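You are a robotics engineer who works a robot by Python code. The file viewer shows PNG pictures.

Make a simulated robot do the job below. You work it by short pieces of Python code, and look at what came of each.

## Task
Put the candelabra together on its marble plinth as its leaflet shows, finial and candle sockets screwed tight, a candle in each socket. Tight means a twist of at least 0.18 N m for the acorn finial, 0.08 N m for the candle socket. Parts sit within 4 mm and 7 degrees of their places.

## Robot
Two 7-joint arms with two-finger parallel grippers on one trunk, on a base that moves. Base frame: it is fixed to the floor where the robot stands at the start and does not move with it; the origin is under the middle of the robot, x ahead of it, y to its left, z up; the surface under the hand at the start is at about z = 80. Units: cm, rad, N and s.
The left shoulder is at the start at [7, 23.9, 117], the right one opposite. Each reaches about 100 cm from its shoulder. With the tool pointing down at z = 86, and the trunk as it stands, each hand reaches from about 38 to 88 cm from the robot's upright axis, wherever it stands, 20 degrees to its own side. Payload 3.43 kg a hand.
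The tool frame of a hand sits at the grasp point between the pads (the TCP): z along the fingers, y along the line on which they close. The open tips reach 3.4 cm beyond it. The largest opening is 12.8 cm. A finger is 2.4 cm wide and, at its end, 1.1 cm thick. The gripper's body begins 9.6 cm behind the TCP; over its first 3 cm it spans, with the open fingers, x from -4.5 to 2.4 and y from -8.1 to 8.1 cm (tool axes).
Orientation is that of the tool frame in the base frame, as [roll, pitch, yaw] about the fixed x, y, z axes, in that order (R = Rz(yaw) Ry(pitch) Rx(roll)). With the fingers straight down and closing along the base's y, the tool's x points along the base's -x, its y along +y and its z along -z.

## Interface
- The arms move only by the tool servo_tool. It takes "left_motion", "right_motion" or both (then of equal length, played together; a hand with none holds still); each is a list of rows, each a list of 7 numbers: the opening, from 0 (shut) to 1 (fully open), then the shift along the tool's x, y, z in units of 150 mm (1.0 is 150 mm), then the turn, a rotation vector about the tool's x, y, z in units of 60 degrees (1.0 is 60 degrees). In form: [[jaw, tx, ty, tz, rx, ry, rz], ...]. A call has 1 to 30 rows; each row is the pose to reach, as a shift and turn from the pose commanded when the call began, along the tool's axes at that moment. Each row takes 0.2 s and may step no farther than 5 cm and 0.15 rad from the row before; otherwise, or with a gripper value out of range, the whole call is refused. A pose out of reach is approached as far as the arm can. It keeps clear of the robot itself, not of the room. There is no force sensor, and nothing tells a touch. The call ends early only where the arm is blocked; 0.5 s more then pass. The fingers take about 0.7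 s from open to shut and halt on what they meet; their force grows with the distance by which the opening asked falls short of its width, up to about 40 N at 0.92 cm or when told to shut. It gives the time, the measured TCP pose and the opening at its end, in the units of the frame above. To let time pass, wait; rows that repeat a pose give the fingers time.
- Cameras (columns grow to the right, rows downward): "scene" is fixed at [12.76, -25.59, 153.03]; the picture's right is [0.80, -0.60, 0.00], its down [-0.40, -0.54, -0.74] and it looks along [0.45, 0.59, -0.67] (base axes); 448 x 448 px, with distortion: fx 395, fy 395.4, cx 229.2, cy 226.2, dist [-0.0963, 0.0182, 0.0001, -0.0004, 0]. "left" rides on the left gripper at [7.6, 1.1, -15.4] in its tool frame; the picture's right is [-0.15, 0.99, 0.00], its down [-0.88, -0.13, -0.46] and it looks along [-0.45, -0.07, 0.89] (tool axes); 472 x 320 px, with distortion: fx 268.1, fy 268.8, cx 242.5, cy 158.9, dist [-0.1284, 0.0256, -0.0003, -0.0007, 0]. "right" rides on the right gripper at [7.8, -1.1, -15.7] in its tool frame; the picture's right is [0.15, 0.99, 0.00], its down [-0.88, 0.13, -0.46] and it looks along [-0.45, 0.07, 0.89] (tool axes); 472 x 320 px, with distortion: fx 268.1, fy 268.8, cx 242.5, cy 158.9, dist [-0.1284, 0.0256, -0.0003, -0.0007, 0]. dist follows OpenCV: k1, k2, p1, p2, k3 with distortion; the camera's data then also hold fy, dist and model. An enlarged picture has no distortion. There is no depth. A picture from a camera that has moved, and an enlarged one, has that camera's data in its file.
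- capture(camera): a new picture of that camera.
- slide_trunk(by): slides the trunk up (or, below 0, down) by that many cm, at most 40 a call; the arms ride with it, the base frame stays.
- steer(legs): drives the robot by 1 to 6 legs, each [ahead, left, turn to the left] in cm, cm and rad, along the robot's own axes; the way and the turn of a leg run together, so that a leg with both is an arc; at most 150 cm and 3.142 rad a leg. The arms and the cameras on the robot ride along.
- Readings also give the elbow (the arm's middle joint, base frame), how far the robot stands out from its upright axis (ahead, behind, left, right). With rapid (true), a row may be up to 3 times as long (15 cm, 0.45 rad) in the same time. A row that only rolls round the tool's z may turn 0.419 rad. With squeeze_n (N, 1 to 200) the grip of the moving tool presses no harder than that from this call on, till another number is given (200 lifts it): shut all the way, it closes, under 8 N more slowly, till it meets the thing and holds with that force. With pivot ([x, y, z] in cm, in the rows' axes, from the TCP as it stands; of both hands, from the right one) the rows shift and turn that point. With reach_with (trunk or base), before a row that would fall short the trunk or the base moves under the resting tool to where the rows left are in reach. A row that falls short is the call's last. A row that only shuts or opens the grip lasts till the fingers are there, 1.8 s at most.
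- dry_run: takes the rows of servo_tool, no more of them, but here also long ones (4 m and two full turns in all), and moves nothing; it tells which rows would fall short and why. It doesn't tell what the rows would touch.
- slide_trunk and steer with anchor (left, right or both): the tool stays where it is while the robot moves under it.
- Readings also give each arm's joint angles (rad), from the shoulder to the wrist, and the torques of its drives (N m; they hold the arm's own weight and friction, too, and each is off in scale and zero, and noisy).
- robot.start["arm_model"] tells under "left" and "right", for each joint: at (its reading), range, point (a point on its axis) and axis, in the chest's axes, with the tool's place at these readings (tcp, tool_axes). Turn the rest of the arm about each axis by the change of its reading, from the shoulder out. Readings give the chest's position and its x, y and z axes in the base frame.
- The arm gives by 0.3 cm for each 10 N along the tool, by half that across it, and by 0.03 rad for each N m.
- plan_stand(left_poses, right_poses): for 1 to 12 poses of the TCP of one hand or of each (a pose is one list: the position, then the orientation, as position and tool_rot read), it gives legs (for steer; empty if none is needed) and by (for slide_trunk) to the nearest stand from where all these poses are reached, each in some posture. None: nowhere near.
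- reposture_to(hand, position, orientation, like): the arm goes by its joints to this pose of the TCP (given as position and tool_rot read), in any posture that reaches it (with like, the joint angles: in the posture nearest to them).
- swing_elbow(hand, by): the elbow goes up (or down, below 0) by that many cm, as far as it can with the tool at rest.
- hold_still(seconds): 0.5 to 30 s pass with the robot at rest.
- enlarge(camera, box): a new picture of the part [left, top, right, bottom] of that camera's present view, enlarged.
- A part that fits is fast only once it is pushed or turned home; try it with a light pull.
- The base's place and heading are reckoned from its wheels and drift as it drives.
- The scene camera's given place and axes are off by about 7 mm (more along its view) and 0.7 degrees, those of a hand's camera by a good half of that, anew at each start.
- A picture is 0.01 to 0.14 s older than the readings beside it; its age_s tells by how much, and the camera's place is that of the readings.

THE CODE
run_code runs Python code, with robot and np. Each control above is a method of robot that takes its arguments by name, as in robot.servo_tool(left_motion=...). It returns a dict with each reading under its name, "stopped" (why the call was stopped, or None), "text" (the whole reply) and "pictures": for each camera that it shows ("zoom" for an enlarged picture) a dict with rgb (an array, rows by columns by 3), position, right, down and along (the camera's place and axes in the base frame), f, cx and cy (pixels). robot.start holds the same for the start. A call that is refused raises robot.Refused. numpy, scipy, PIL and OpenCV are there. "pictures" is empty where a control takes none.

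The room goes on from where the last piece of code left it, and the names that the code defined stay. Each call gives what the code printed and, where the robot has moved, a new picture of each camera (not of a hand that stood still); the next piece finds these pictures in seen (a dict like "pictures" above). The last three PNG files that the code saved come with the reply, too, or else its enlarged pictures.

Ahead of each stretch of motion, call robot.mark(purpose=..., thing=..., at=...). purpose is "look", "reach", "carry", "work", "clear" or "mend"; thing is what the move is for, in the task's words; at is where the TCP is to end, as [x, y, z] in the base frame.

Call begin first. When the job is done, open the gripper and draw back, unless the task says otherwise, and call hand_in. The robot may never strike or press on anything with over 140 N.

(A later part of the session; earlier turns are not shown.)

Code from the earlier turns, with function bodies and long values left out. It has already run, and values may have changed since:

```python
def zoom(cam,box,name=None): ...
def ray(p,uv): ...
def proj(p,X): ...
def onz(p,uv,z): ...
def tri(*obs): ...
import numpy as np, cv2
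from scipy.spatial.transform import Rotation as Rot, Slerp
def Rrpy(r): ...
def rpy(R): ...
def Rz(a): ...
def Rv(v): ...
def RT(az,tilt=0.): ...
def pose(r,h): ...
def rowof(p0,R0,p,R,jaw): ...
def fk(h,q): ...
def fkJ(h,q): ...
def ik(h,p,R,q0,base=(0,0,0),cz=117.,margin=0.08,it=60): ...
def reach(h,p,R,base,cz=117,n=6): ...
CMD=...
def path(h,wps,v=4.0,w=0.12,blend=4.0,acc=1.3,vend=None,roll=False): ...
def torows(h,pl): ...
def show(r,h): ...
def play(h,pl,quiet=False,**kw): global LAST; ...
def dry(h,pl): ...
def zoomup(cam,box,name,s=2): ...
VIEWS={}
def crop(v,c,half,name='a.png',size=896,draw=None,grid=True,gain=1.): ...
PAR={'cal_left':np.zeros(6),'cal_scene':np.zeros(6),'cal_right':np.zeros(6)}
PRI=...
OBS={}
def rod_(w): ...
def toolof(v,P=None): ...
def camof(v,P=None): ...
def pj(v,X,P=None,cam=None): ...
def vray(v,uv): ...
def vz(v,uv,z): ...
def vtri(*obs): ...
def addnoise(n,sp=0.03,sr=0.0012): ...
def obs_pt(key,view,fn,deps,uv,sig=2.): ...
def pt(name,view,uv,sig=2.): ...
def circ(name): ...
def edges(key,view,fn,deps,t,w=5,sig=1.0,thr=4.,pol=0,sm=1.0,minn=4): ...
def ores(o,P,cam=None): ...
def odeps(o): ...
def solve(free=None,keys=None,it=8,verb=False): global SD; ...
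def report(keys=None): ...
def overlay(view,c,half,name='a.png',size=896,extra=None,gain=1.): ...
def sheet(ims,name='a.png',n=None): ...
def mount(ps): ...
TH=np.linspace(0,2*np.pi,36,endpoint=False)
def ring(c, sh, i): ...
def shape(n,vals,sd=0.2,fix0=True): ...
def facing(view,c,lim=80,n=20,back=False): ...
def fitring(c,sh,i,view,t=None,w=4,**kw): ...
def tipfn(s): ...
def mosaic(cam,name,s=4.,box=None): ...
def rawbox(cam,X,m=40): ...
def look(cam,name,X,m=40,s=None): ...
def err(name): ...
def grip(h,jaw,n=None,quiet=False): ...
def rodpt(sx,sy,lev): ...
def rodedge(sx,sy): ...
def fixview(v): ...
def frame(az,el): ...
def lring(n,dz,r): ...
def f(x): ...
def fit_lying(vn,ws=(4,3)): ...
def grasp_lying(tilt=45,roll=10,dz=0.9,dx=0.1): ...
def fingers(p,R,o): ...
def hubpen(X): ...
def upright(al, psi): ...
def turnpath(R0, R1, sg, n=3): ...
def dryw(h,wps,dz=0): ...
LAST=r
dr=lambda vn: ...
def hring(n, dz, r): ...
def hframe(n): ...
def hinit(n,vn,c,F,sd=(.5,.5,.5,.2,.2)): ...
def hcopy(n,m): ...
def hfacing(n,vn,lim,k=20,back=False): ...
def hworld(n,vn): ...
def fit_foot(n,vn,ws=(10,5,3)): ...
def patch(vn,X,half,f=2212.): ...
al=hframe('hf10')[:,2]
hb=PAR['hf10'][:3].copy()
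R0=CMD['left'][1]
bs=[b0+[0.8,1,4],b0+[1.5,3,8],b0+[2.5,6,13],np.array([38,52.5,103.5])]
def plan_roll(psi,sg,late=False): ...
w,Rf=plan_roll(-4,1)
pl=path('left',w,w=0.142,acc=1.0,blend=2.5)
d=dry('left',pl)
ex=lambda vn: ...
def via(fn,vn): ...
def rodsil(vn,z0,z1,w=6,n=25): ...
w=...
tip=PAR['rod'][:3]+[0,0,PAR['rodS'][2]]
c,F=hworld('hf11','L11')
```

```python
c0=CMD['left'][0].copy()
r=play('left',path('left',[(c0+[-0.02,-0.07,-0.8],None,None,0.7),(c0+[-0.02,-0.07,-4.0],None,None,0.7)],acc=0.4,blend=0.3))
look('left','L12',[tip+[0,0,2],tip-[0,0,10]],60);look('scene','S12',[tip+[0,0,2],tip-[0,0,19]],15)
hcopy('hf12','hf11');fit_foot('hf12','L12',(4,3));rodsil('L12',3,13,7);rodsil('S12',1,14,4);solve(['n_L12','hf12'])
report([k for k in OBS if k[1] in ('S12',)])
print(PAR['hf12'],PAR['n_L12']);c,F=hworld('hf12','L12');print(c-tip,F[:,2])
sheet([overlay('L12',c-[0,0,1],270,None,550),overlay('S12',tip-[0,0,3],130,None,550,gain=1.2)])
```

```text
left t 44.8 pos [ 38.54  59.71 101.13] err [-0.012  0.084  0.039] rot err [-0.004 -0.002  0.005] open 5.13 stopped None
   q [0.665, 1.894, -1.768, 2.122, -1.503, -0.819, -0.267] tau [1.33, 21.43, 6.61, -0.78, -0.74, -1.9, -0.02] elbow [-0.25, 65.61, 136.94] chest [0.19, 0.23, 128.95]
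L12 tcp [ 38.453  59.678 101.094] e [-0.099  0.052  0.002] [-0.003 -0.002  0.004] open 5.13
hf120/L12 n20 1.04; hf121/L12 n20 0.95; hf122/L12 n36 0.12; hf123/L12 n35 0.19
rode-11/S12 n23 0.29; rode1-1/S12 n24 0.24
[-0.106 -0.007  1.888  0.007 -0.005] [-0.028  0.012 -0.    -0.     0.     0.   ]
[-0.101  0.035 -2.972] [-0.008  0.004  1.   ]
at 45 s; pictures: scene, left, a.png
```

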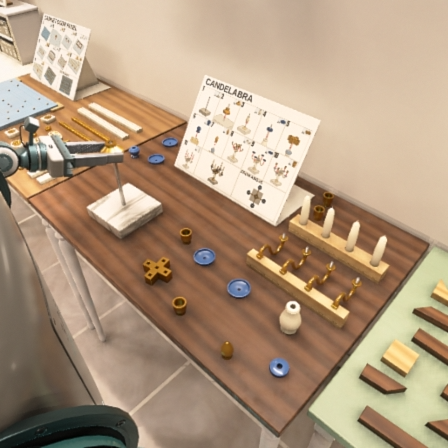

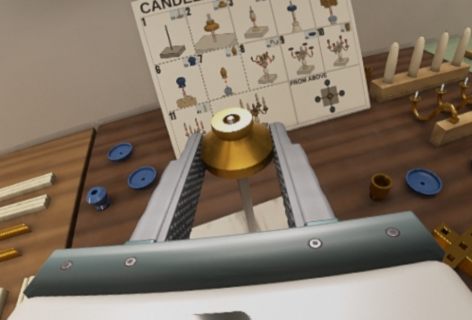

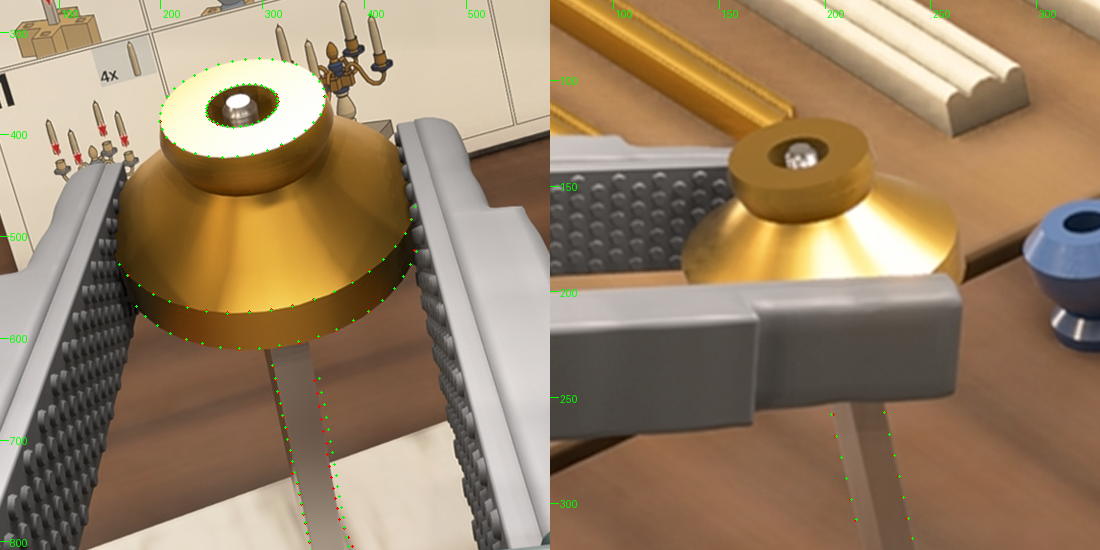

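```python
c0=CMD['left'][0].copy();tp,tR=toolof(VIEWS['L12'])
low=(fingers(tp,tR,5.2))[:,2].min();dz=low-(PAR['rod'][2]+0.2);print(low,dz)
pl=path('left',[(c0+[0.03,-0.03,-dz],None,None,1.5)],acc=0.35)
d=dry('left',pl)
r=play('left',pl)
X=PAR['rod'][:3]
look('scene','S13',[tip,X,X+[-12,0,0],X+[10,0,0]],15);rodsil('S13',8,17,4);report([k for k in OBS if k[1] in ('S13',)])
print([ores(o,PAR).mean().round(2) for k,o in OBS.items() if k[1] in ('S13','S12','S3') and k[0].startswith('rode')])
overlay('S13',X+[0,0,5],260,'a.png',700,gain=1.2)
```

```text
99.04904762359672 15.262439281388069
15 rows: every row is in reach
left t 48.1 pos [38.66 59.52 85.77] err [ 0.078 -0.076 -0.059] rot err [0.    0.005 0.004] open 5.13 stopped None
   q [0.557, 1.541, -1.904, 1.81, -1.487, -1.077, -0.281] tau [4.01, 22.18, 4.68, -0.14, -1.1, -1.8, 0.04] elbow [8.28, 66.86, 124.65] chest [0.21, 0.24, 128.95]
rode-11/S13 n24 0.61; rode1-1/S13 n25 0.94
[np.float64(-0.14), np.float64(-0.19), np.float64(0.06), np.float64(-0.23), np.float64(-0.25), np.float64(-0.37)]
at 48 s; pictures: scene, left, a.png
```

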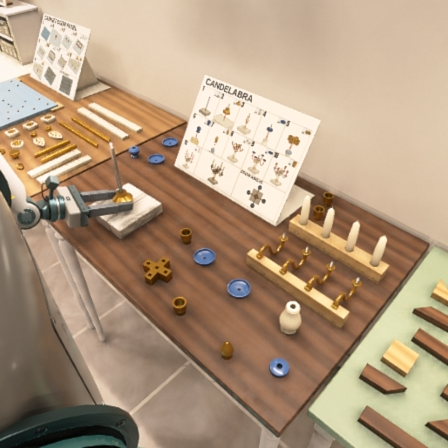

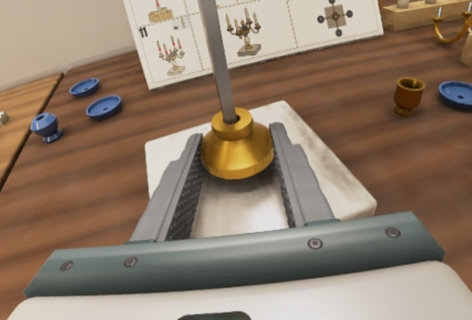

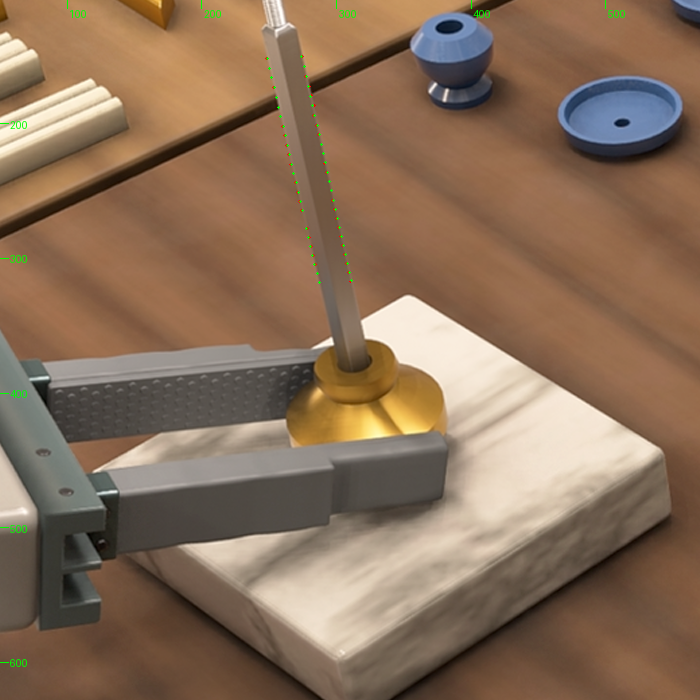

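```python
print(PAR['vase'],PAR['bead'])
def axpts(vn,c,zs,rs):
    # silhouette guide: points at radius r either side of the axis as seen from the camera
    p_,_=camof(vn);d=(c-p_)[:2];d/=np.linalg.norm(d);n=np.array([-d[1],d[0],0])
    return np.array([c+[0,0,z]+s*r_*n for z,r_ in zip(zs,rs) for s in (-1,1)])
prof=[(0,1.25),(-0.4,1.55),(-1.0,1.1),(-4.6,2.3),(-5.4,2.2),(-6.6,1.2),(-7.3,1.75),(-7.9,1.75)]
def rings(vn,c,prof,col=(0,255,0)):
    return [(pj(vn,c+np.stack([r_*np.cos(TH),r_*np.sin(TH),0*TH+z],1)),col) for z,r_ in prof]
sheet([crop(vn,pj(vn,PAR['vase']-[0,0,4])[0],h_,None,500,rings(vn,PAR['vase'],prof)) for vn,h_ in (('S0',110),('L0',130))])
for az in (180,150,120,90,0,-30):
    Rv_=RT(az)
    for sg in ((1,-1) if az<=0 else (0,)):
        c0,R0=CMD['left'][:2]
        mid=turnpath(R0,Rv_,sg,2)[0][0] if sg else Rot.from_matrix([R0,Rv_]).mean().as_matrix()
        print(az,sg,dryw('left',[(c0-5*R0[:,2],R0),((41,35,99),mid),((51.85,4.8,95),Rv_),((51.85,4.8,89),Rv_),((50,15,105),Rv_),((40.3,59.5,114),Rv_),((40.3,59.5,96),Rv_)]))
```

```text
[51.969  4.74  88.009] [43.892 -1.196 81.603]
180 0 left hand would fall short: row 2, 3, 4, 5, 6 (row 2: joint 4 at its end (1 is at the shoulder); short by 10.2 cm and 0.227 rad; another posture of the arm reaches the last pose; with reach_with the robot looks for a place from which the rows are in reach)
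150 0 left hand would fall short: row 2, 3, 4, 5, 6, 7 (row 2: joint 4 at its end (1 is at the shoulder); short by 8.4 cm and 0.209 rad; another posture of the arm reaches the last pose; with reach_with the robot looks for a place from which the rows are in reach)
120 0 left hand would fall short: row 2, 3, 4, 6, 7 (row 2: joint 4 at its end (1 is at the shoulder); short by 6.1 cm and 0.175 rad; another posture of the arm reaches the last pose; with reach_with the robot looks for a place from which the rows are in reach)
90 0 left hand would fall short: row 2, 3, 4, 5, 6, 7 (row 2: joint 4 at its end (1 is at the shoulder); short by 2.9 cm and 0.105 rad; another posture of the arm reaches the last pose; with reach_with the robot looks for a place from which the rows are in reach)
0 1 left hand would fall short: row 2, 3, 4, 5, 6 (row 2: joint 4 at its end (1 is at the shoulder); short by 7.7 cm and 0.436 rad; another posture of the arm reaches the last pose; with reach_with the robot looks for a place from which the rows are in reach)
0 -1 left hand would fall short: row 2, 3, 4, 5, 6, 7 (row 2: joint 4 at its end (1 is at the shoulder); short by 12.2 cm and 0.733 rad; another posture of the arm reaches the last pose; with reach_with the robot looks for a place from which the rows are in reach)
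-30 1 left hand would fall short: row 2, 3, 4, 5, 6, 7 (row 2: joint 4 at its end (1 is at the shoulder); short by 7.3 cm and 0.471 rad; another posture of the arm reaches the last pose; with reach_with the robot looks for a place from which the rows are in reach)
-30 -1 left hand would fall short: row 2, 3, 4, 5, 6, 7 (row 2: joint 4 at its end (1 is at the shoulder); short by 11.9 cm and 0.611 rad; another posture of the arm reaches the last pose; with reach_with the robot looks for a place from which the rows are in reach)
at 48 s; pictures: scene, a.png
```

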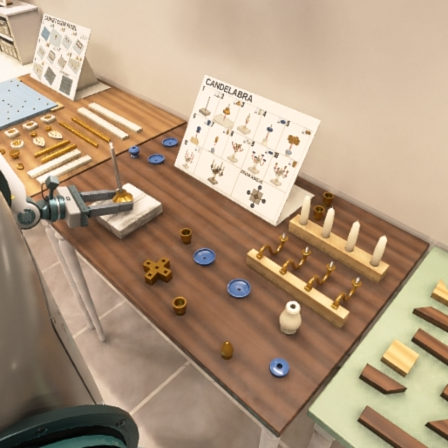

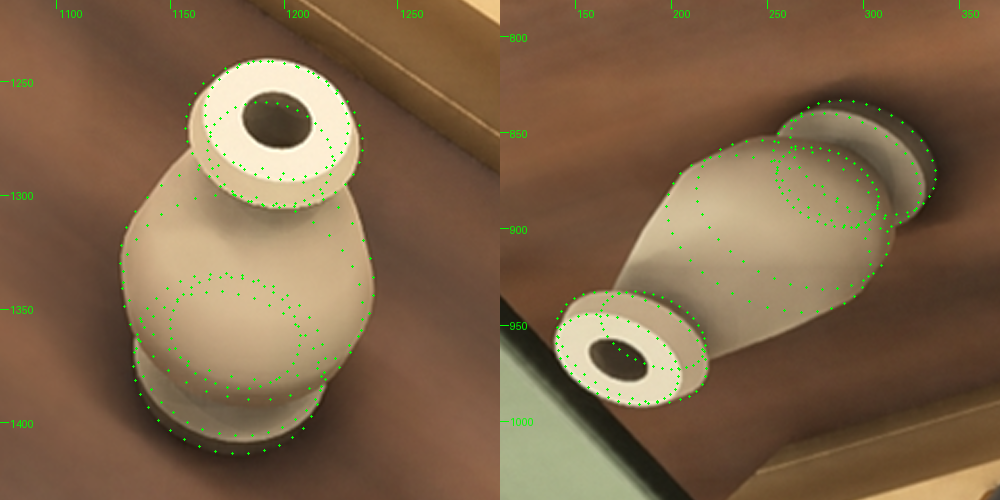

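```python
def wristd(pl,cz=None,base=(0,0,0)):
    cz=cz or LAST['chest position'][2];s=Rz(base[2])@[7,23.9,0]+[base[0],base[1],cz]
    d=[np.linalg.norm(p-23.6*R[:,2]-s) for p,R,j in pl];return round(min(d),1),round(max(d),1)
def plan_vase(az,sg):
    c0,R0=CMD['left'][:2];Rv_=RT(az)
    Rs,ro=turnpath(R0,Rv_,sg,4)
    w=[(c0-4.5*R0[:,2]+[0,0,0.5],R0,7.0,2.0),((36,52,92),Rs[0],None),((43,45,96),Rs[1],None),((50,35,97),Rs[2],None),((53,20,97),Rs[3],None),((51.95,4.75,94.6),Rv_,5.0)]
    return path('left',w,w=0.14,acc=1.2),Rv_,ro
for az,sg in ((180,-1),(170,-1),(200,1),(220,1),(150,-1),(120,-1),(90,-1),(0,-1),(0,1),(-30,1),(-60,1),(-90,1)):
    pl,Rv_,ro=plan_vase(az,sg)
    if abs(ro)>4: continue
    ext=[(np.array(x),Rv_,0) for x in ((51.95,4.75,89.4),(52,15,105),(49,35,113),(40.3,59.5,114),(40.3,59.5,105),(40.3,59.5,96))]
    print(az,sg,round(ro,2),len(pl),wristd(pl+ext),end=' ');dry('left',[pl[int(round(i))] for i in np.linspace(0,len(pl)-1,24)]+ext)
```

```text
180 -1 -0.06 21 (np.float64(34.1), np.float64(52.9)) 30 rows: every row is in reach
0 -1 -3.2 34 (np.float64(33.8), np.float64(52.9)) 30 rows: left hand would fall short: row 21, 22, 23, 24, 25, 26, 27, 28, 29, 30 (row 21: joint 3, 6 at its end (1 is at the shoulder); short by 4.3 cm and 3.84 rad; another posture of the arm reaches the last pose; with reach_with the robot looks for a place from which the rows are in reach)
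0 1 3.08 33 (np.float64(34.2), np.float64(52.9)) 30 rows: left hand would fall short: row 16, 17, 18, 19, 20, 21, 22, 23, 24, 25, 26, 27, 28 (row 16: joint 2, 7 at its end (1 is at the shoulder); short by 3.3 cm and 0.209 rad; another posture of the arm reaches the last pose; with reach_with the robot looks for a place from which the rows are in reach)
-30 1 3.6 37 (np.float64(34.2), np.float64(52.9)) 30 rows: left hand would fall short: row 15, 16, 17, 18, 19, 20, 21, 22, 23, 24, 25, 26, 27, 28, 29, 30 (row 15: joint 2, 7 at its end (1 is at the shoulder); short by 1.3 cm and 0.105 rad; another posture of the arm reaches the last pose; with reach_with the robot looks for a place from which the rows are in reach)
at 48 s; pictures: scene
```

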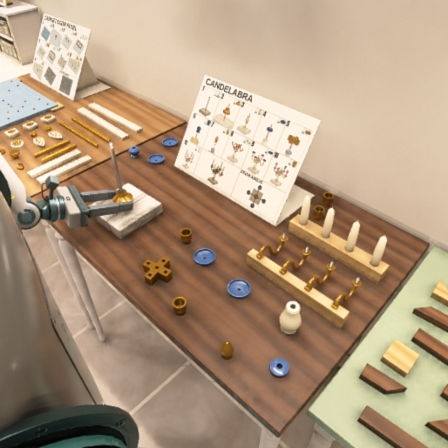

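```python
def boxpts(xr,yr,zr,st=1.0):
    g=[np.linspace(a,b,max(2,int(np.ceil(abs(b-a)/st))+1)) for a,b in (xr,yr,zr)]
    X=np.stack(np.meshgrid(*g,indexing='ij'),-1);m=np.ones(X.shape[:3],bool);m[1:-1,1:-1,1:-1]=False;return X[m]
BODY=np.vstack([boxpts((-4.5,2.4),(-8.1,8.1),(-9.6,-16)),boxpts((-5,5),(-5,5),(-16,-28),1.5),boxpts((5,11),(-2,4),(-13.3,-20))])
def handpts(o):
    F=[boxpts((-1.2,1.2),(s*o/2,s*(o/2+t)),zr,0.5) for s in (-1,1) for t,zr in ((1.1,(3.4,0.4)),(1.9,(0.4,-9.6)))]
    return np.vstack(F+[BODY])
OBST={'rod':('c',40.32,59.54,0.56,80,103.5),'plinth':('b',40.25,59.5,7.35,7.35,0.221,80,83.6),'footOn':('c',40.32,59.54,2.8,83,86.6),'table':('b',59.9,44,32.5,48.5,0.16,76,80.15),
'hub':('c',36.9,34.9,3.7,80,82.6),'sA':('c',35.55,22.15,1.55,80,83.5),'sB':('c',48.4,40,1.55,80,83.5),'vase':('c',51.97,4.74,2.3,80,88.05),'bead':('c',43.9,-1.2,2.1,80,81.7),'finial':('c',37.4,7.5,1.3,80,85),
'rackA':('b',60,10.9,1.5,14.5,0.17,80,83.5),'arms':('b',65,11.6,6.2,11.5,0.17,80,87),'rackC':('b',78.5,15.2,2,14.5,0.17,80,83.3),'candles':('b',78.5,15.2,1.1,11.7,0.17,80,92.5),
'leaf':('b',75.5,53,7.5,21.5,0.165,80,108),'knob':('c',56,85,1.9,80,84.3)}
def sdist(o,X):
    if o[0]=='c':
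        d=np.stack([np.hypot(X[:,0]-o[1],X[:,1]-o[2])-o[3],abs(X[:,2]-(o[4]+o[5])/2)-(o[5]-o[4])/2],1)
    else:
        L=(X-[o[1],o[2],(o[6]+o[7])/2])@Rz(o[5]);d=abs(L)-[o[3],o[4],(o[7]-o[6])/2]
    return np.linalg.norm(np.maximum(d,0),axis=1)+np.minimum(d.max(1),0)
def clear(pl,held=None,skip=(),lim=2.0,h='left'):
    out={};prev=(CMD[h][0],CMD[h][1],CMD[h][2])
    for i,(p,R,j) in enumerate(pl):
        for f in (0.5,1):
            pp=prev[0]+f*(p-prev[0]);RR=prev[1]@Rv(f*Rot.from_matrix(prev[1].T@R).as_rotvec())
            X=handpts(j if j>0 else LAST[h+'_opening'])
            if held is not None:X=np.vstack([X,held])
            X=X@RR.T+pp
            for n,o in OBST.items():
                if n in skip:continue
                d=sdist(o,X).min()
                if d<lim and (n not in out or d<out[n][0]):out[n]=(round(float(d),2),i)
        prev=(p,R,j)
    print('clearance',out);return out
robot.mark(purpose='clear',thing='brass foot',at=list(CMD['left'][0]-4.5*CMD['left'][1][:,2]))
r=play('left',[(CMD['left'][0],CMD['left'][1],j) for j in (4.6,5.3,5.8,6.6)],quiet=True)
c0,R0=CMD['left'][:2];RV=RT(180);Rs,ro=turnpath(R0,RV,-1,4)
w=[(c0-4.7*R0[:,2]+[0,0,0.5],R0,7.0,2.0),((35.5,51,91.5),Rs[0],None),((43.5,44.5,95.5),Rs[1],None),((50.5,35,97),Rs[2],None),((53,20,97),Rs[3],None),((51.95,4.75,94.6),RV,5.0)]
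pl=path('left',w,w=0.14,acc=1.2,blend=3);cl=clear(pl);print(wristd(pl));d=dry('left',pl)
if 'every row' in d['text'] and cl.get('rod',(9,))[0]>0.8:
    robot.mark(purpose='reach',thing='vase',at=[51.95,4.75,89.4])
    r=play('left',pl)
    look('left','L14',[PAR['vase'],PAR['bead'],[37.4,7.5,84],[60,4,84]],50)
    v=VIEWS['L14'];h,w=v['rgb'].shape[:2];crop(v,(w/2,h/2),(w/2,h/2),'a.png',1000,rings('L14',PAR['vase'],prof[:2]))
    look('scene','S14',[PAR['rod'][:3]],20);crop('S14',pj('S14',PAR['rod'][:3]+[0,0,1])[0],100,'b.png',400,rings('S14',PAR['rod'][:3],[(0,2.79),(2.95,1.395)]))
```

```text
clearance {'plinth': (0.24, 0), 'footOn': (0.15, 4), 'rod': (1.19, 4)}
(np.float64(34.2), np.float64(53.0))
22 rows: every row is in reach
left t 55.8 pos [52.    4.9  94.72] err [0.05 0.15 0.12] rot err [0.005 0.002 0.001] open 5.06 stopped None
   q [1.187, 0.401, -1.372, 1.927, 1.25, -1.733, -1.677] tau [24.22, 2.4, 10.7, 0.44, -0.25, -0.2, -0.04] elbow [45.21, 37.74, 114.36] chest [0.39, -0.19, 128.83]
L14 tcp [51.927  4.899 94.752] e [-0.023  0.149  0.152] [0.006 0.001 0.002] open 5.06
at 56 s; pictures: scene, left, a.png, b.png
```

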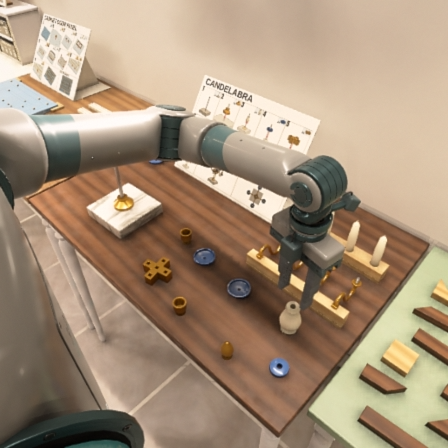

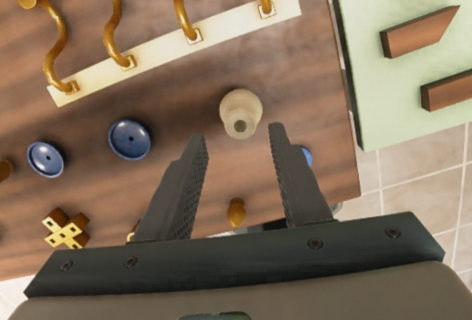

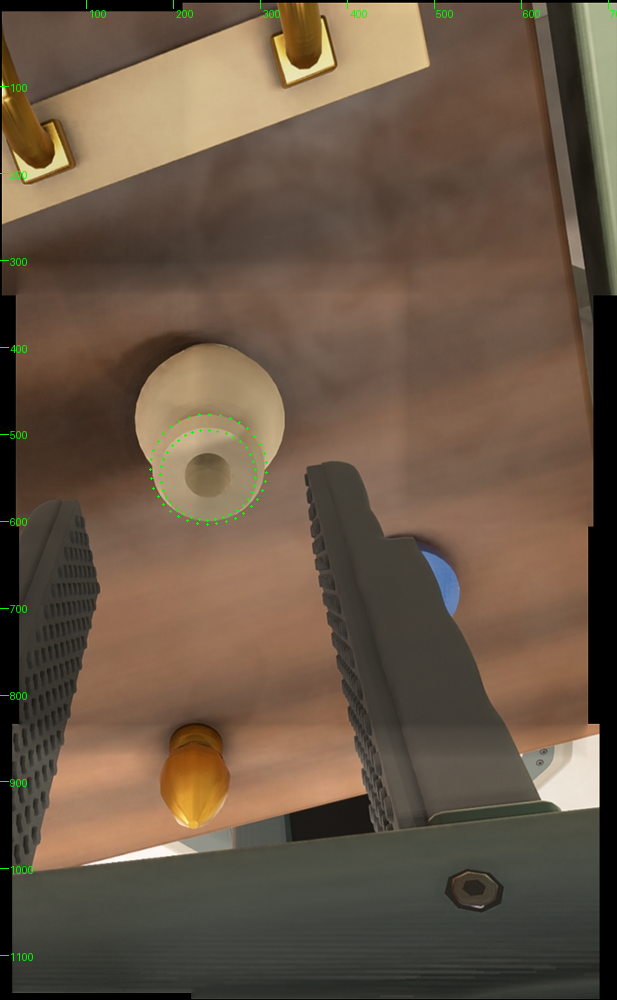

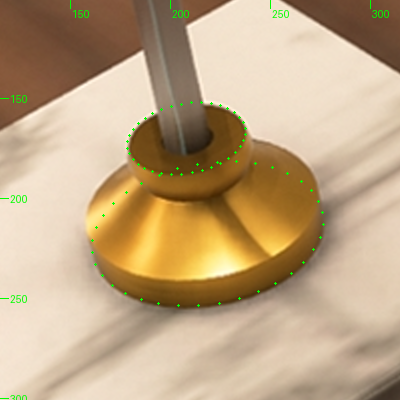

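```python
def simarm(pl,q0,cz,base=(0,0,0),h='left',start=None,sub=3):
    q=np.array(q0,float);out=[];prev=start or CMD[h][:2]
    for p,R,j in pl:
        for k in range(1,sub+1):
            f=k/sub;pp=prev[0]+f*(p-prev[0]);RR=prev[1]@Rv(f*Rot.from_matrix(prev[1].T@R).as_rotvec())
            q,e_,pts=ik(h,pp,RR,q,base,cz,margin=0.05,it=12)
        prev=(p,R);out.append((q.copy(),e_,pts))
    return out
o=simarm(pl,[0.557,1.541,-1.904,1.81,-1.487,-1.077,-0.281],129,start=(c0,R0))
for x in o[::3]:print(x[0],round(x[1],2),x[2][3])
print(LAST['text'])
for w_ in (6,3):
    fitring('vase','vaseS',0,'L14',w=w_);solve(['n_L14'])
solve();print(PAR['vase'],PAR['n_L14'])
```

```text
[ 0.555  1.541 -1.906  1.796 -1.501 -1.079 -0.261] 0.0 [  8.043  66.441 124.924]
[ 0.532  1.63  -1.926  1.92  -1.505 -1.067 -0.309] 0.02 [  5.934  66.652 128.168]
[ 0.579  1.757 -1.64   2.333 -0.695 -0.63  -1.03 ] 0.0 [  3.844  66.397 133.036]
[ 0.583  1.53  -1.05   2.397  0.682 -0.952 -2.026] 0.0 [ 10.517  66.4   126.292]
[ 0.872  1.079 -0.999  2.235  1.068 -1.556 -2.123] 0.0 [ 25.167  60.187 116.006]
[ 1.012  0.722 -1.07   2.038  1.22  -1.829 -1.983] 0.0 [ 36.395  49.885 112.522]
[ 1.029  0.467 -1.145  1.954  1.171 -1.879 -1.822] 0.02 [ 41.305  40.392 109.982]
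[ 1.031  0.359 -1.178  1.902  1.137 -1.884 -1.769] 0.0 [ 42.652  35.971 109.143]
time: 55.8
left_position: [52.0, 4.9, 94.72]
left_tool_rot: [-3.137, 0.002, 0.001]
left_opening: 5.06
left_joint angles: [1.187, 0.401, -1.372, 1.927, 1.25, -1.733, -1.677]
left_joint torques: [24.22, 2.4, 10.7, 0.44, -0.25, -0.2, -0.04]
left_elbow: [45.21, 37.74, 114.36]
right_position: [37.89, -32.24, 122.13]
right_tool_rot: [3.138, -0.001, 2.789]
right_opening: 12.8
right_joint angles: [1.843, 1.162, -1.283, 2.37, -1.098, 1.852, -1.499]
right_joint torques: [13.51, -4.86, 8.32, -3.78, -0.08, 0.0, 0.17]
right_elbow: [25.72, -61.98, 134.8]
left joints allow a turn about the tool's z of: [1.396, -4.712]
trunk travel left (down, up): [-77.0, 17.0]
robot x, y, heading: [0.18, 0.09, 0.001]
stands out: [62.1, 29.9, 44.5, 69.5]
chest position: [0.39, -0.19, 128.83]
chest axes: [[1.0, 0.0, -0.0036], [0.0, 1.0, 0.0011], [0.0036, -0.0011, 1.0]]
[51.993  4.75  88.011] [-0.007 -0.007 -0.015 -0.    -0.    -0.   ]
at 56 s; pictures: none, as the robot has not moved
```

```python
robot.mark(purpose='reach',thing='vase',at=[52.0,4.75,89.5])
r=robot.swing_elbow(hand='left',by=18);LAST=r;show(r,'left')
p_,R_=pose(r,'left');e=(p_-CMD['left'][0]+err('L14')[0])/2;print(e)
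g=PAR['vase']+[0,0,-1.9+3.4]
r=play('left',path('left',[(g-e,RV,4.2)],v=1.8,acc=0.7))
r=grip('left',0,200)
look('left','L15',[PAR['vase']],60)
def fit_vase(n,vn,ws=(8,4,3)):
    for w in ws:
        edges(n+'0',vn,hring(n,0,0.598),[n],TH,w=w,thr=2)
        edges(n+'1',vn,hring(n,0,('vaseH',0)),[n,'vaseH'],np.r_[hfacing(n,vn,50,12),hfacing(n,vn,40,10,True)],w=min(w,4),thr=1.5)
        edges(n+'2',vn,hring(n,('vaseH',1),('vaseH',2)),[n,'vaseH'],hfacing(n,vn,55),w=w)
        solve([n])
    report([k for k in OBS if k[0].startswith(n)])
PAR['vaseH']=np.array([1.25,-4.9,2.27]);PRI['vaseH']=(PAR['vaseH'].copy(),np.array([.1,.3,.1]))
edges('vaseT','L14',lambda P,t,v:P['vase']+np.stack([P['vaseH'][0]*np.cos(t),P['vaseH'][0]*np.sin(t),0*t],1),['vase','vaseH'],TH,w=4,thr=1.5)
edges('vaseB','L14',lambda P,t,v:P['vase']+np.stack([P['vaseH'][2]*np.cos(t),P['vaseH'][2]*np.sin(t),0*t+P['vaseH'][1]],1),['vase','vaseH'],facing('L14',PAR['vase'],100),w=6)
solve(['vaseH']);print(PAR['vaseH'])
hinit('hv15','L15',PAR['vase'],np.eye(3));fit_vase('hv15','L15');print(PAR['hv15'],hworld('hv15','L15'))
overlay('L15',PAR['vase'],200,'a.png',600)
```

```text
left t 57.7 pos [52.02  4.95 94.72] err [0.07 0.2  0.12] rot err [0.005 0.002 0.001] open 5.06 stopped None
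   q [1.693, 0.339, -2.032, 1.925, 1.532, -1.141, -1.573] tau [24.87, 1.36, 10.37, -2.44, -0.3, -0.3, 0.0] elbow [48.11, 35.9, 132.89] chest [0.5, -0.11, 129.09]
[0.02  0.171 0.128]
left t 59.4 pos [51.88  4.65 89.38] err [-0.093  0.071 -0.003] rot err [0.004 0.001 0.001] open 4.23 stopped None
   q [1.602, 0.318, -2.065, 1.878, 1.44, -1.101, -1.555] tau [24.66, 1.74, 9.9, -2.0, -0.39, -0.18, -0.02] elbow [48.6, 34.44, 129.11] chest [0.5, -0.15, 129.09]
left t 60.2 pos [51.88  4.69 89.34] err [-0.093  0.111 -0.043] rot err [0.004 0.001 0.001] open 2.79 stopped None
   q [1.602, 0.318, -2.065, 1.876, 1.442, -1.103, -1.557] tau [25.06, 1.41, 10.12, -2.09, -0.21, -0.34, 0.0] elbow [48.6, 34.44, 129.11] chest [0.5, -0.15, 129.08]
L15 tcp [51.93   4.691 89.377] e [-0.043  0.112 -0.006] [ 0.004 -0.001  0.001] open 2.79
[ 1.297 -4.744  2.297]
hv150/L15 n33 1.34; hv151/L15 n22 0.49; hv152/L15 n19 0.72
[ 0.085 -0.004  1.401  0.008  0.005] (array([52.016,  4.701, 87.976]), array([[ 1.   ,  0.   ,  0.005],
       [ 0.   ,  1.   , -0.008],
       [-0.005,  0.008,  1.   ]]))
at 60 s; pictures: scene, left, a.png
```

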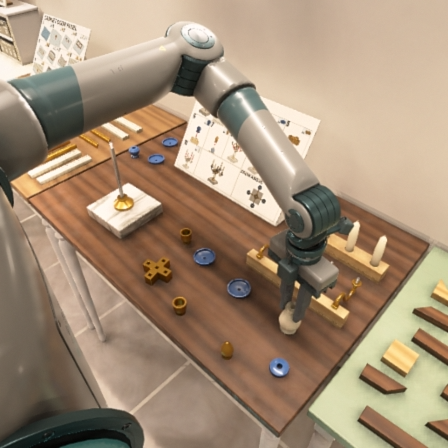

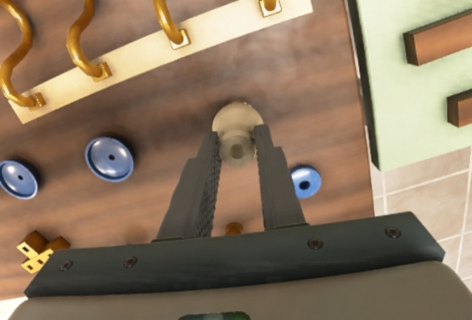

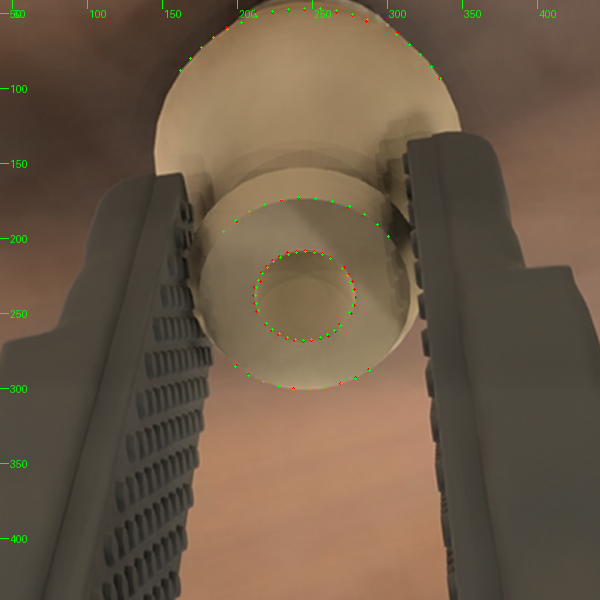

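```python
def liftcheck(dz=2.5,h='left',d=(0,0)):
    o0=LAST[h+'_opening'];c0=CMD[h][0].copy()
    r=play(h,path(h,[(c0+[d[0],d[1],dz],None,None,1.2)],acc=0.6),quiet=True)
    print('lift: opening',o0,'->',r[h+'_opening'],r[h+'_position']);return abs(r[h+'_opening']-o0)<0.08
def elbows(pl,base=(0,0,0)):
    o=simarm(pl,LAST['left_joint angles'],LAST['chest position'][2],base)
    E=np.array([x[2][3] for x in o]);print('elbow z',E[:,2].min().round(1),'end',E[-1].round(1),'q end',o[-1][0],'max err',round(max(x[1] for x in o),2));return o
del OBST['vase']
VH=7.85
robot.mark(purpose='carry',thing='vase',at=[40.3,59.5,96])
ok=liftcheck()
if ok:
    hb=PAR['hv15'][:3]+[0,0,VH]
    hov=tip+[0,0,1.0]-RV@hb;print(hov)
    pl=path('left',[((52,12,99),RV,None),((50,35,111),RV,None),(hov+[1,-4,1.8],RV,None,3),(hov,RV,None,1.2)],acc=1.0)
    clear(pl,boxpts((-2.3,2.3),(-2.3,2.3),(1.4,9.3)));elbows(pl);d=dry('left',pl)
    if 'every row' in d['text']:
        r=play('left',pl)
        look('left','L16',[tip+[0,0,9],tip-[0,0,20]],55);look('scene','S16',[tip+[0,0,9],tip-[0,0,6]],20)
        hcopy('hv16','hv15');fit_vase('hv16','L16');c,F=hworld('hv16','L16');print(PAR['hv16'],c-VH*F[:,2]-tip,F[:,2])
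        sheet([overlay('L16',c-[0,0,8],270,None,550,ex('L16')),crop('S16',pj('S16',tip+[0,0,3])[0],150,None,550,rings('S16',c,prof)+ex('S16'),gain=1.2)])
```

```text
lift: opening 2.79 -> 2.79 [51.92, 4.53, 92.0]
[ 40.23   59.538 113.716]
clearance {'rod': (0.92, 23)}
elbow z 128.9 end [  8.2  66.6 128.9] q end [ 2.269  1.618 -2.021  1.921  1.631 -1.816 -2.823] max err 0.02
24 rows: every row is in reach
left t 67.6 pos [ 40.11  59.63 113.68] err [-0.12   0.092 -0.036] rot err [0.003 0.    0.002] open 2.78 stopped None
   q [2.182, 1.63, -1.906, 1.944, 1.637, -1.838, -2.812] tau [8.01, -12.83, 10.79, -2.43, -0.24, -0.28, 0.04] elbow [8.05, 66.8, 128.34] chest [0.38, 0.03, 129.0]
L16 tcp [ 40.044  59.605 113.753] e [-0.185  0.067  0.037] [ 0.002 -0.     0.002] open 2.78
hv160/L16 n36 0.93; hv161/L16 n21 0.57; hv162/L16 n19 0.50
[ 0.103 -0.002  1.381  0.006  0.004] [-0.206  0.107  1.058] [ 0.005 -0.005  1.   ]
at 68 s; pictures: scene, left, a.png
```

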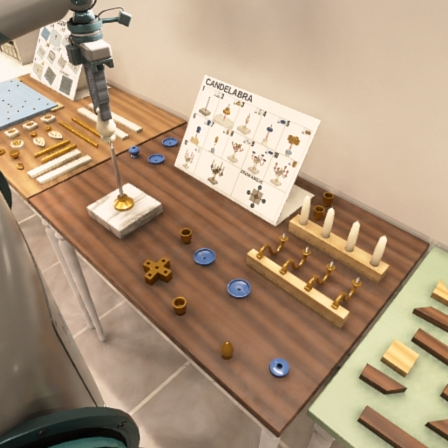

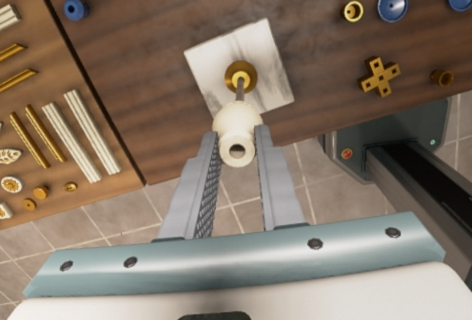

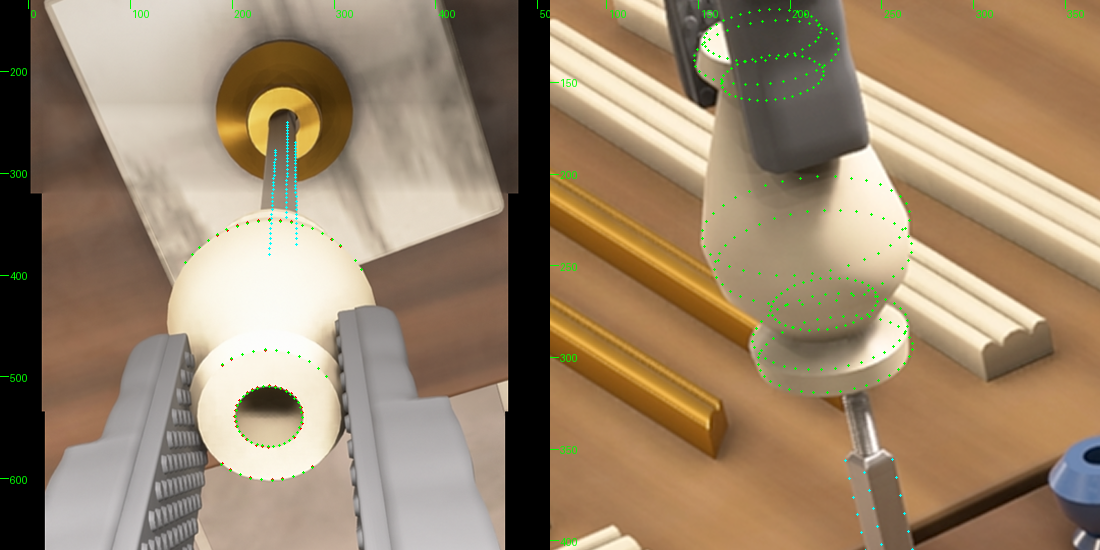

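```python
PAR['footOn']=np.r_[PAR['rod'][:2],PAR['rod'][2]+2.95];PRI['footOn']=(PAR['footOn'].copy(),np.array([.1,.1,.1]))
for w_ in (5,3):
    for vn in ('S14','L16'):
        fitring('footOn','footS',0,vn,facing(vn,PAR['footOn'],110),w=w_);fitring('footOn','footS',2,vn,facing(vn,PAR['footOn'],95),w=w_)
    rodsil('L16',5,13,w_)
    solve()
PAR['vaseF']=np.array([-7.85,1.7]);PRI['vaseF']=(PAR['vaseF'].copy(),np.array([.15,.15]))
for w_ in (4,3):
    edges('hv16b','S16',via(hring('hv16',('vaseF',0),('vaseF',1)),'L16'),['hv16','vaseF','n_L16'],facing('S16',tip,85,24),w=w_)
    solve()
tip=PAR['rod'][:3]+[0,0,PAR['rodS'][2]];c,F=hworld('hv16','L16');off=c+PAR['vaseF'][0]*F[:,2]-tip
report([k for k in OBS if k[1] in ('L16','S16','S14')]);print(PAR['rod'],PAR['footOn'],PAR['n_L16'],PAR['vaseF'],'off',off,F[:,2])
c0=CMD['left'][0].copy()
dxy=np.r_[-off[:2],0]
pl=path('left',[(c0+dxy+[0,0,-0.6],None,None,0.7),(c0+dxy+[0,0,-4.2],None,None,0.7)],acc=0.4,blend=0.3)
d=dry('left',pl+[(c0+dxy-[0,0,z],RV,0) for z in (8,12,16,18)])
if 'every row' in d['text'] and np.linalg.norm(dxy)<0.35:
    r=play('left',pl)
    look('scene','S17',[tip+[0,0,6],tip-[0,0,19]],20);look('left','L17',[tip+[0,0,5],tip-[0,0,20]],55)
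    hcopy('hv17','hv16');fit_vase('hv17','L17',(4,3));c,F=hworld('hv17','L17');print(PAR['hv17'],c-VH*F[:,2]-tip,F[:,2])
    sheet([overlay('L17',c-[0,0,8],270,None,550,ex('L17')),crop('S17',pj('S17',tip+[0,0,-2])[0],150,None,550,rings('S17',c,prof)+ex('S17'),gain=1.2)])
```

```text
hv160/L16 n36 0.50; hv161/L16 n21 0.24; hv162/L16 n19 0.56; footOn.0/S14 n20 0.25; footOn.2/S14 n20 0.21; footOn.0/L16 n20 0.48; footOn.2/L16 n20 0.70; rode-1-1/L16 n25 0.21; rode11/L16 n25 0.15; hv16b/S16 n12 0.48
[40.373 59.529 83.576  0.216] [40.366 59.486 86.532] [-0.012 -0.007 -0.039  0.     0.    -0.   ] [-8.033  1.717] off [-0.253  0.112  0.95 ] [ 0.007 -0.006  1.   ]
12 rows: every row is in reach
left t 69.6 pos [ 40.31  59.39 109.49] err [-0.172 -0.036 -0.026] rot err [0.003 0.    0.002] open 2.78 stopped None
   q [2.178, 1.646, -2.011, 1.962, 1.592, -1.74, -2.813] tau [7.67, -11.23, 10.64, -1.91, -0.36, -0.22, 0.08] elbow [7.54, 67.03, 127.26] chest [0.19, 0.1, 128.65]
L17 tcp [ 40.256  59.387 109.455] e [-0.226 -0.039 -0.061] [ 0.002 -0.     0.002] open 2.78
hv170/L17 n36 0.46; hv171/L17 n22 0.32; hv172/L17 n20 0.68
[0.162 0.012 1.242 0.007 0.006] [-0.004 -0.109 -3.087] [ 0.006 -0.005  1.   ]
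at 70 s; pictures: scene, left, a.png
```

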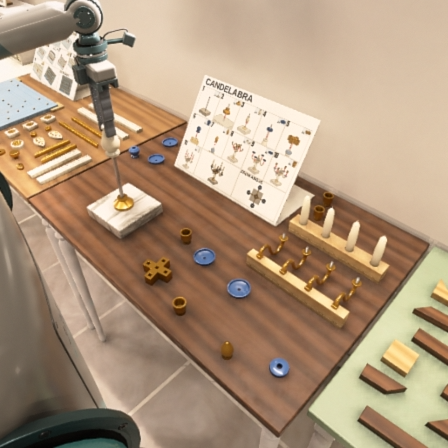

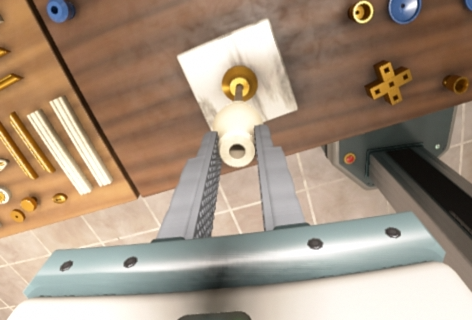

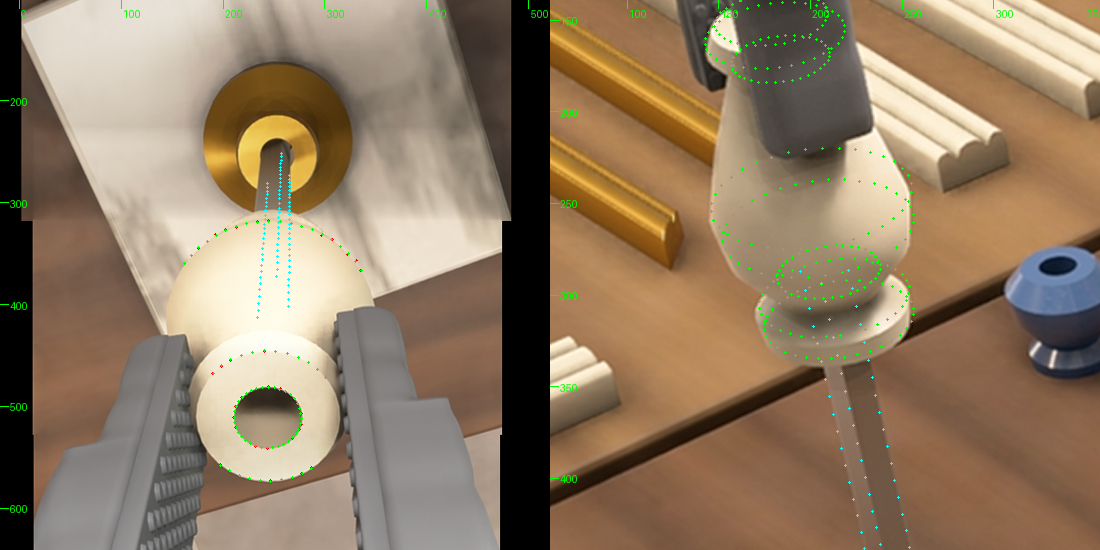

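```python
c0=CMD['left'][0].copy();tp,tR=toolof(VIEWS['L17'])
dz=(tp[2]-1.39-7.95)-86.53-0.05;print(dz)
r=play('left',path('left',[(c0+[0.02,0.07,-dz],None,None,1.5)],acc=0.3))
look('scene','S18',[tip,tip-[0,0,20]],20);rodsil('S18',16,17.5,4,6)
print([ores(o,PAR).mean().round(2) for k,o in OBS.items() if k[1] in ('S18',) and k[0].startswith('rode')])
crop('S18',pj('S18',PAR['rod'][:3]+[0,0,9])[0],220,'a.png',700,ex('S18')+rings('S18',PAR['footOn'],[(0,1.72),(-2.1,2.79)]),gain=1.2)
```

```text
13.53486324042954
left t 72.7 pos [40.51 59.61 96.11] err [0.008 0.114 0.129] rot err [0.003 0.    0.002] open 2.78 stopped None
   q [1.93, 1.623, -2.164, 1.934, 1.466, -1.36, -2.813] tau [7.85, -6.96, 10.53, -1.39, -0.36, -0.1, 0.09] elbow [7.96, 66.78, 127.03] chest [0.18, 0.1, 128.65]
[np.float64(-2.56)]
at 73 s; pictures: scene, left, a.png
```

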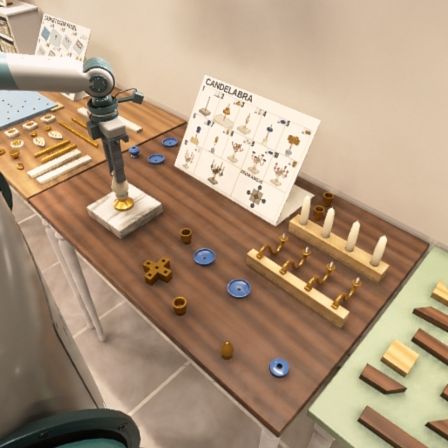

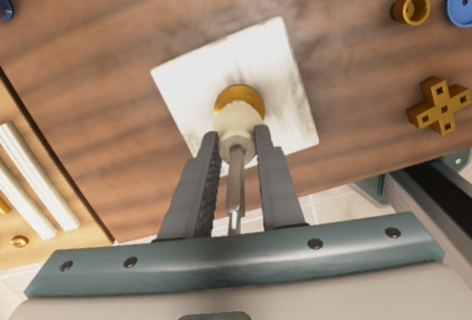

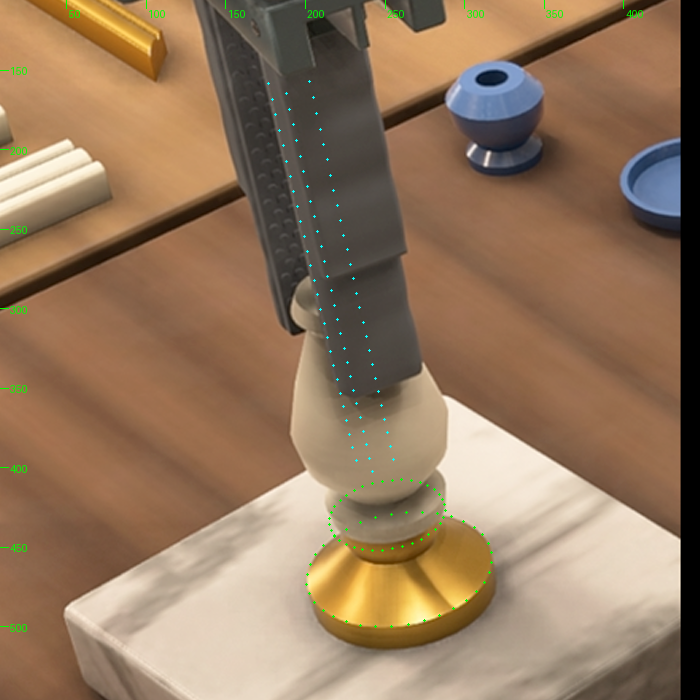

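```python
for k in [k for k in OBS if k[1]=='S18']:del OBS[k]
c0=CMD['left'][0].copy()
r=play('left',[(c0+[0,-0.03,-0.12],RV,0),(c0+[0,-0.05,-0.22],RV,0),(c0+[0,-0.05,-0.22],RV,2.9),(c0+[0,-0.05,-0.22],RV,4.0)],quiet=True)
OBST['vaseOn']=('c',40.37,59.53,2.3,86.5,92);OBST['vaseTop']=('c',40.37,59.53,1.55,92,94.5)
pre=np.array([43.9,-1.2,88.5])
pl=path('left',[(c0+[1.2,0,2.8],RV,5.6,2),(c0+[6,-1.5,5],RV,5.6,3),((52,30,100),RV,None),(pre+[1,3,3],RV,None),(pre,RV,5.6,2.5)],acc=1.1)
cl=clear(pl);print(wristd(pl));elbows(pl);d=dry('left',pl)
if 'every row' in d['text'] and cl.get('rod',(9,))[0]>0.7:
    robot.mark(purpose='reach',thing='blue bead',at=[43.9,-1.2,83.7])
    r=play('left',pl)
    look('left','L19',[PAR['bead'],[37.4,7.5,84]],50)
    for w_ in (7,3):
        fitring('bead','beadS',0,'L19',w=w_);solve(['n_L19'])
    solve();print(PAR['bead'],PAR['n_L19'])
    look('scene','S19',[tip,PAR['rod'][:3]],20)
    sheet([overlay('L19',PAR['bead'],150,None,500,rings('L19',PAR['bead'],[(-0.35,2.0),(-1.1,2.0)])),crop('S19',pj('S19',PAR['rod'][:3]+[0,0,10])[0],220,None,500,ex('S19')+rings('S19',PAR['footOn'],[(0,1.72),(7.95,1.3)]))])
```

```text
clearance {'rod': (1.48, 0), 'vaseOn': (0.6, 0), 'vaseTop': (0.5, 0)}
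(np.float64(43.2), np.float64(51.6))
elbow z 126.0 end [ 49.2  29.2 126. ] q end [ 1.535  0.196 -2.021  1.988  1.343 -1.168 -1.296] max err 0.01
23 rows: every row is in reach
left t 79.4 pos [43.75 -1.19 88.55] err [-0.15  0.01  0.05] rot err [0.002 0.004 0.001] open 5.65 stopped None
   q [1.515, 0.199, -1.998, 2.007, 1.323, -1.201, -1.274] tau [23.97, 2.49, 9.73, -0.38, -0.42, -0.35, 0.11] elbow [49.48, 29.3, 125.33] chest [0.49, -0.13, 128.9]
L19 tcp [43.711 -1.224 88.522] e [-0.189 -0.024  0.022] [0.002 0.003 0.002] open 5.65
[43.96  -1.17  81.631] [-0.009  0.013 -0.004  0.     0.     0.   ]
at 79 s; pictures: scene, left, a.png
```

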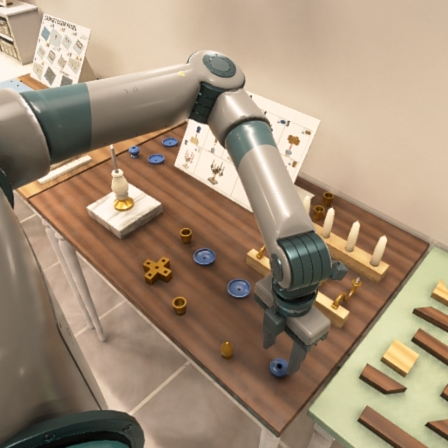

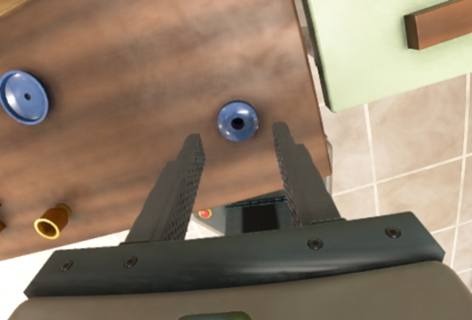

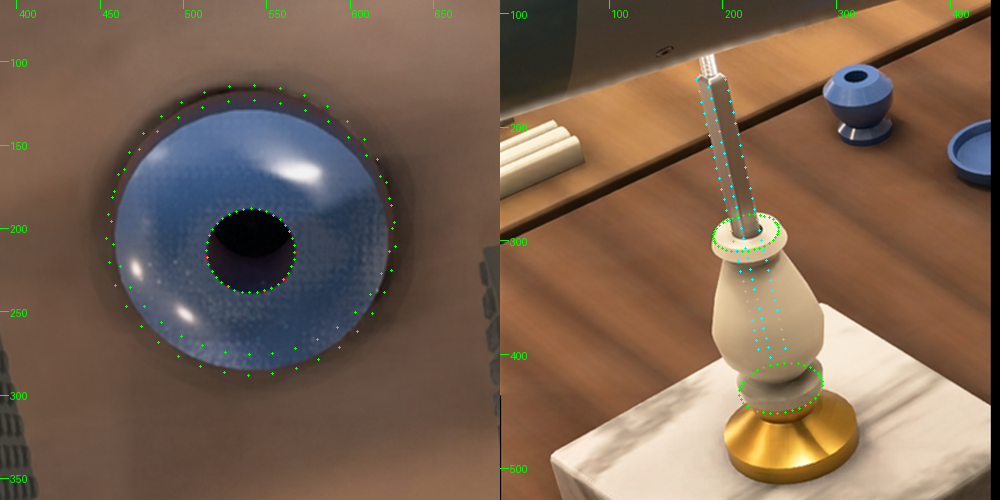

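```python
ZT=80.03
e=err('L19')[0]
g=np.r_[PAR['bead'][:2],ZT+0.17+3.4]
r=play('left',path('left',[(g-e,RV,4.9)],v=1.6,acc=0.6),quiet=True)
r=grip('left',0)
PAR['beadH']=np.array([-0.35,1.9]);PRI['beadH']=(PAR['beadH'].copy(),np.array([.15,.1]))
edges('beadB','L19',lambda P,t,v:P['bead']+np.stack([P['beadH'][1]*np.cos(t),P['beadH'][1]*np.sin(t),0*t+P['beadH'][0]],1),['bead','beadH'],TH,w=4,thr=1.5);solve(['beadH']);print(PAR['beadH'])
def fit_bead(n,vn,ws=(8,4,3)):
    for w in ws:
        edges(n+'0',vn,hring(n,0,('beadS',1)),[n],TH,w=w,thr=2)
        edges(n+'1',vn,hring(n,('beadH',0),('beadH',1)),[n,'beadH'],np.r_[hfacing(n,vn,55,14),hfacing(n,vn,45,12,True)],w=min(w,5),thr=1.5)
        solve([n])
    report([k for k in OBS if k[0].startswith(n)])
look('left','L20',[PAR['bead']],50)
hinit('hb20','L20',PAR['bead'],np.eye(3),(.3,.3,.1,.01,.01));fit_bead('hb20','L20');print(PAR['hb20'],hworld('hb20','L20')[0])
del OBST['bead']
robot.mark(purpose='carry',thing='blue bead',at=[40.37,59.53,98])
if liftcheck():
    hb=PAR['hb20'][:3]+[0,0,1.6]
    hov=tip+[0,0,0.9]-RV@hb-[-0.17,0.05,0];print(hov)
    pl=path('left',[((47,6,93),RV,None),((51,33,104),RV,None),(hov+[1,-4,1.8],RV,None,3),(hov,RV,None,1.2)],acc=1.0)
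    clear(pl,boxpts((-1.9,1.9),(-1.9,1.9),(1.7,3.3)));elbows(pl);d=dry('left',pl)
    if 'every row' in d['text']:
        r=play('left',pl)
        look('left','L21',[tip+[0,0,3],tip-[0,0,20]],55);look('scene','S21',[tip+[0,0,3],tip-[0,0,6]],20)
        hcopy('hb21','hb20');fit_bead('hb21','L21');c,F=hworld('hb21','L21');print(PAR['hb21'],c-1.6*F[:,2]-tip,F[:,2])
        sheet([overlay('L21',c-[0,0,4],220,None,550,ex('L21')),crop('S21',pj('S21',tip+[0,0,1])[0],90,None,550,rings('S21',c,[(0,0.6),(-0.35,1.9),(-1.25,1.9)])+ex('S21'),gain=1.2)])
```

```text
left t 81.7 pos [44.11 -1.05 83.6 ] err [-0.048  0.108  0.018] rot err [0.002 0.004 0.002] open 3.88 stopped None
   q [1.435, 0.192, -2.046, 1.936, 1.243, -1.162, -1.297] tau [23.51, 1.31, 9.94, -0.44, -0.22, -0.26, -0.04] elbow [48.86, 28.95, 121.83] chest [0.49, -0.13, 128.9]
[-0.303  1.886]
L20 tcp [44.01  -1.035 83.55 ] e [-0.148  0.123 -0.031] [0.002 0.002 0.002] open 3.88
hb200/L20 n33 1.76; hb201/L20 n23 1.52
[-0.115  0.147  2.025 -0.004 -0.003] [43.892 -1.179 81.525]
lift: opening 3.88 -> 3.88 [44.15, -1.24, 86.1]
[ 40.658  59.626 107.975]
clearance {'rod': (1.17, 25)}
elbow z 123.7 end [  7.8  66.6 128.2] q end [ 2.087  1.628 -1.993  1.929  1.58  -1.671 -2.834] max err 0.02
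26 rows: every row is in reach
left t 89.7 pos [ 40.68  59.5  107.91] err [ 0.022 -0.126 -0.065] rot err [-0.001  0.004  0.002] open 3.84 stopped None
   q [1.983, 1.637, -1.873, 1.953, 1.587, -1.681, -2.82] tau [7.84, -7.18, 10.73, -1.83, -0.41, -0.18, 0.12] elbow [7.8, 67.15, 128.09] chest [0.23, 0.11, 128.73]
L21 tcp [ 40.642  59.535 107.972] e [-0.016 -0.092 -0.003] [-0.001  0.002  0.003] open 3.84
hb210/L21 n19 1.42; hb211/L21 n23 1.86
[-0.176  0.116  2.033 -0.009 -0.008] [ 0.102 -0.132  0.889] [-0.008  0.012  1.   ]
at 90 s; pictures: scene, left, a.png
```

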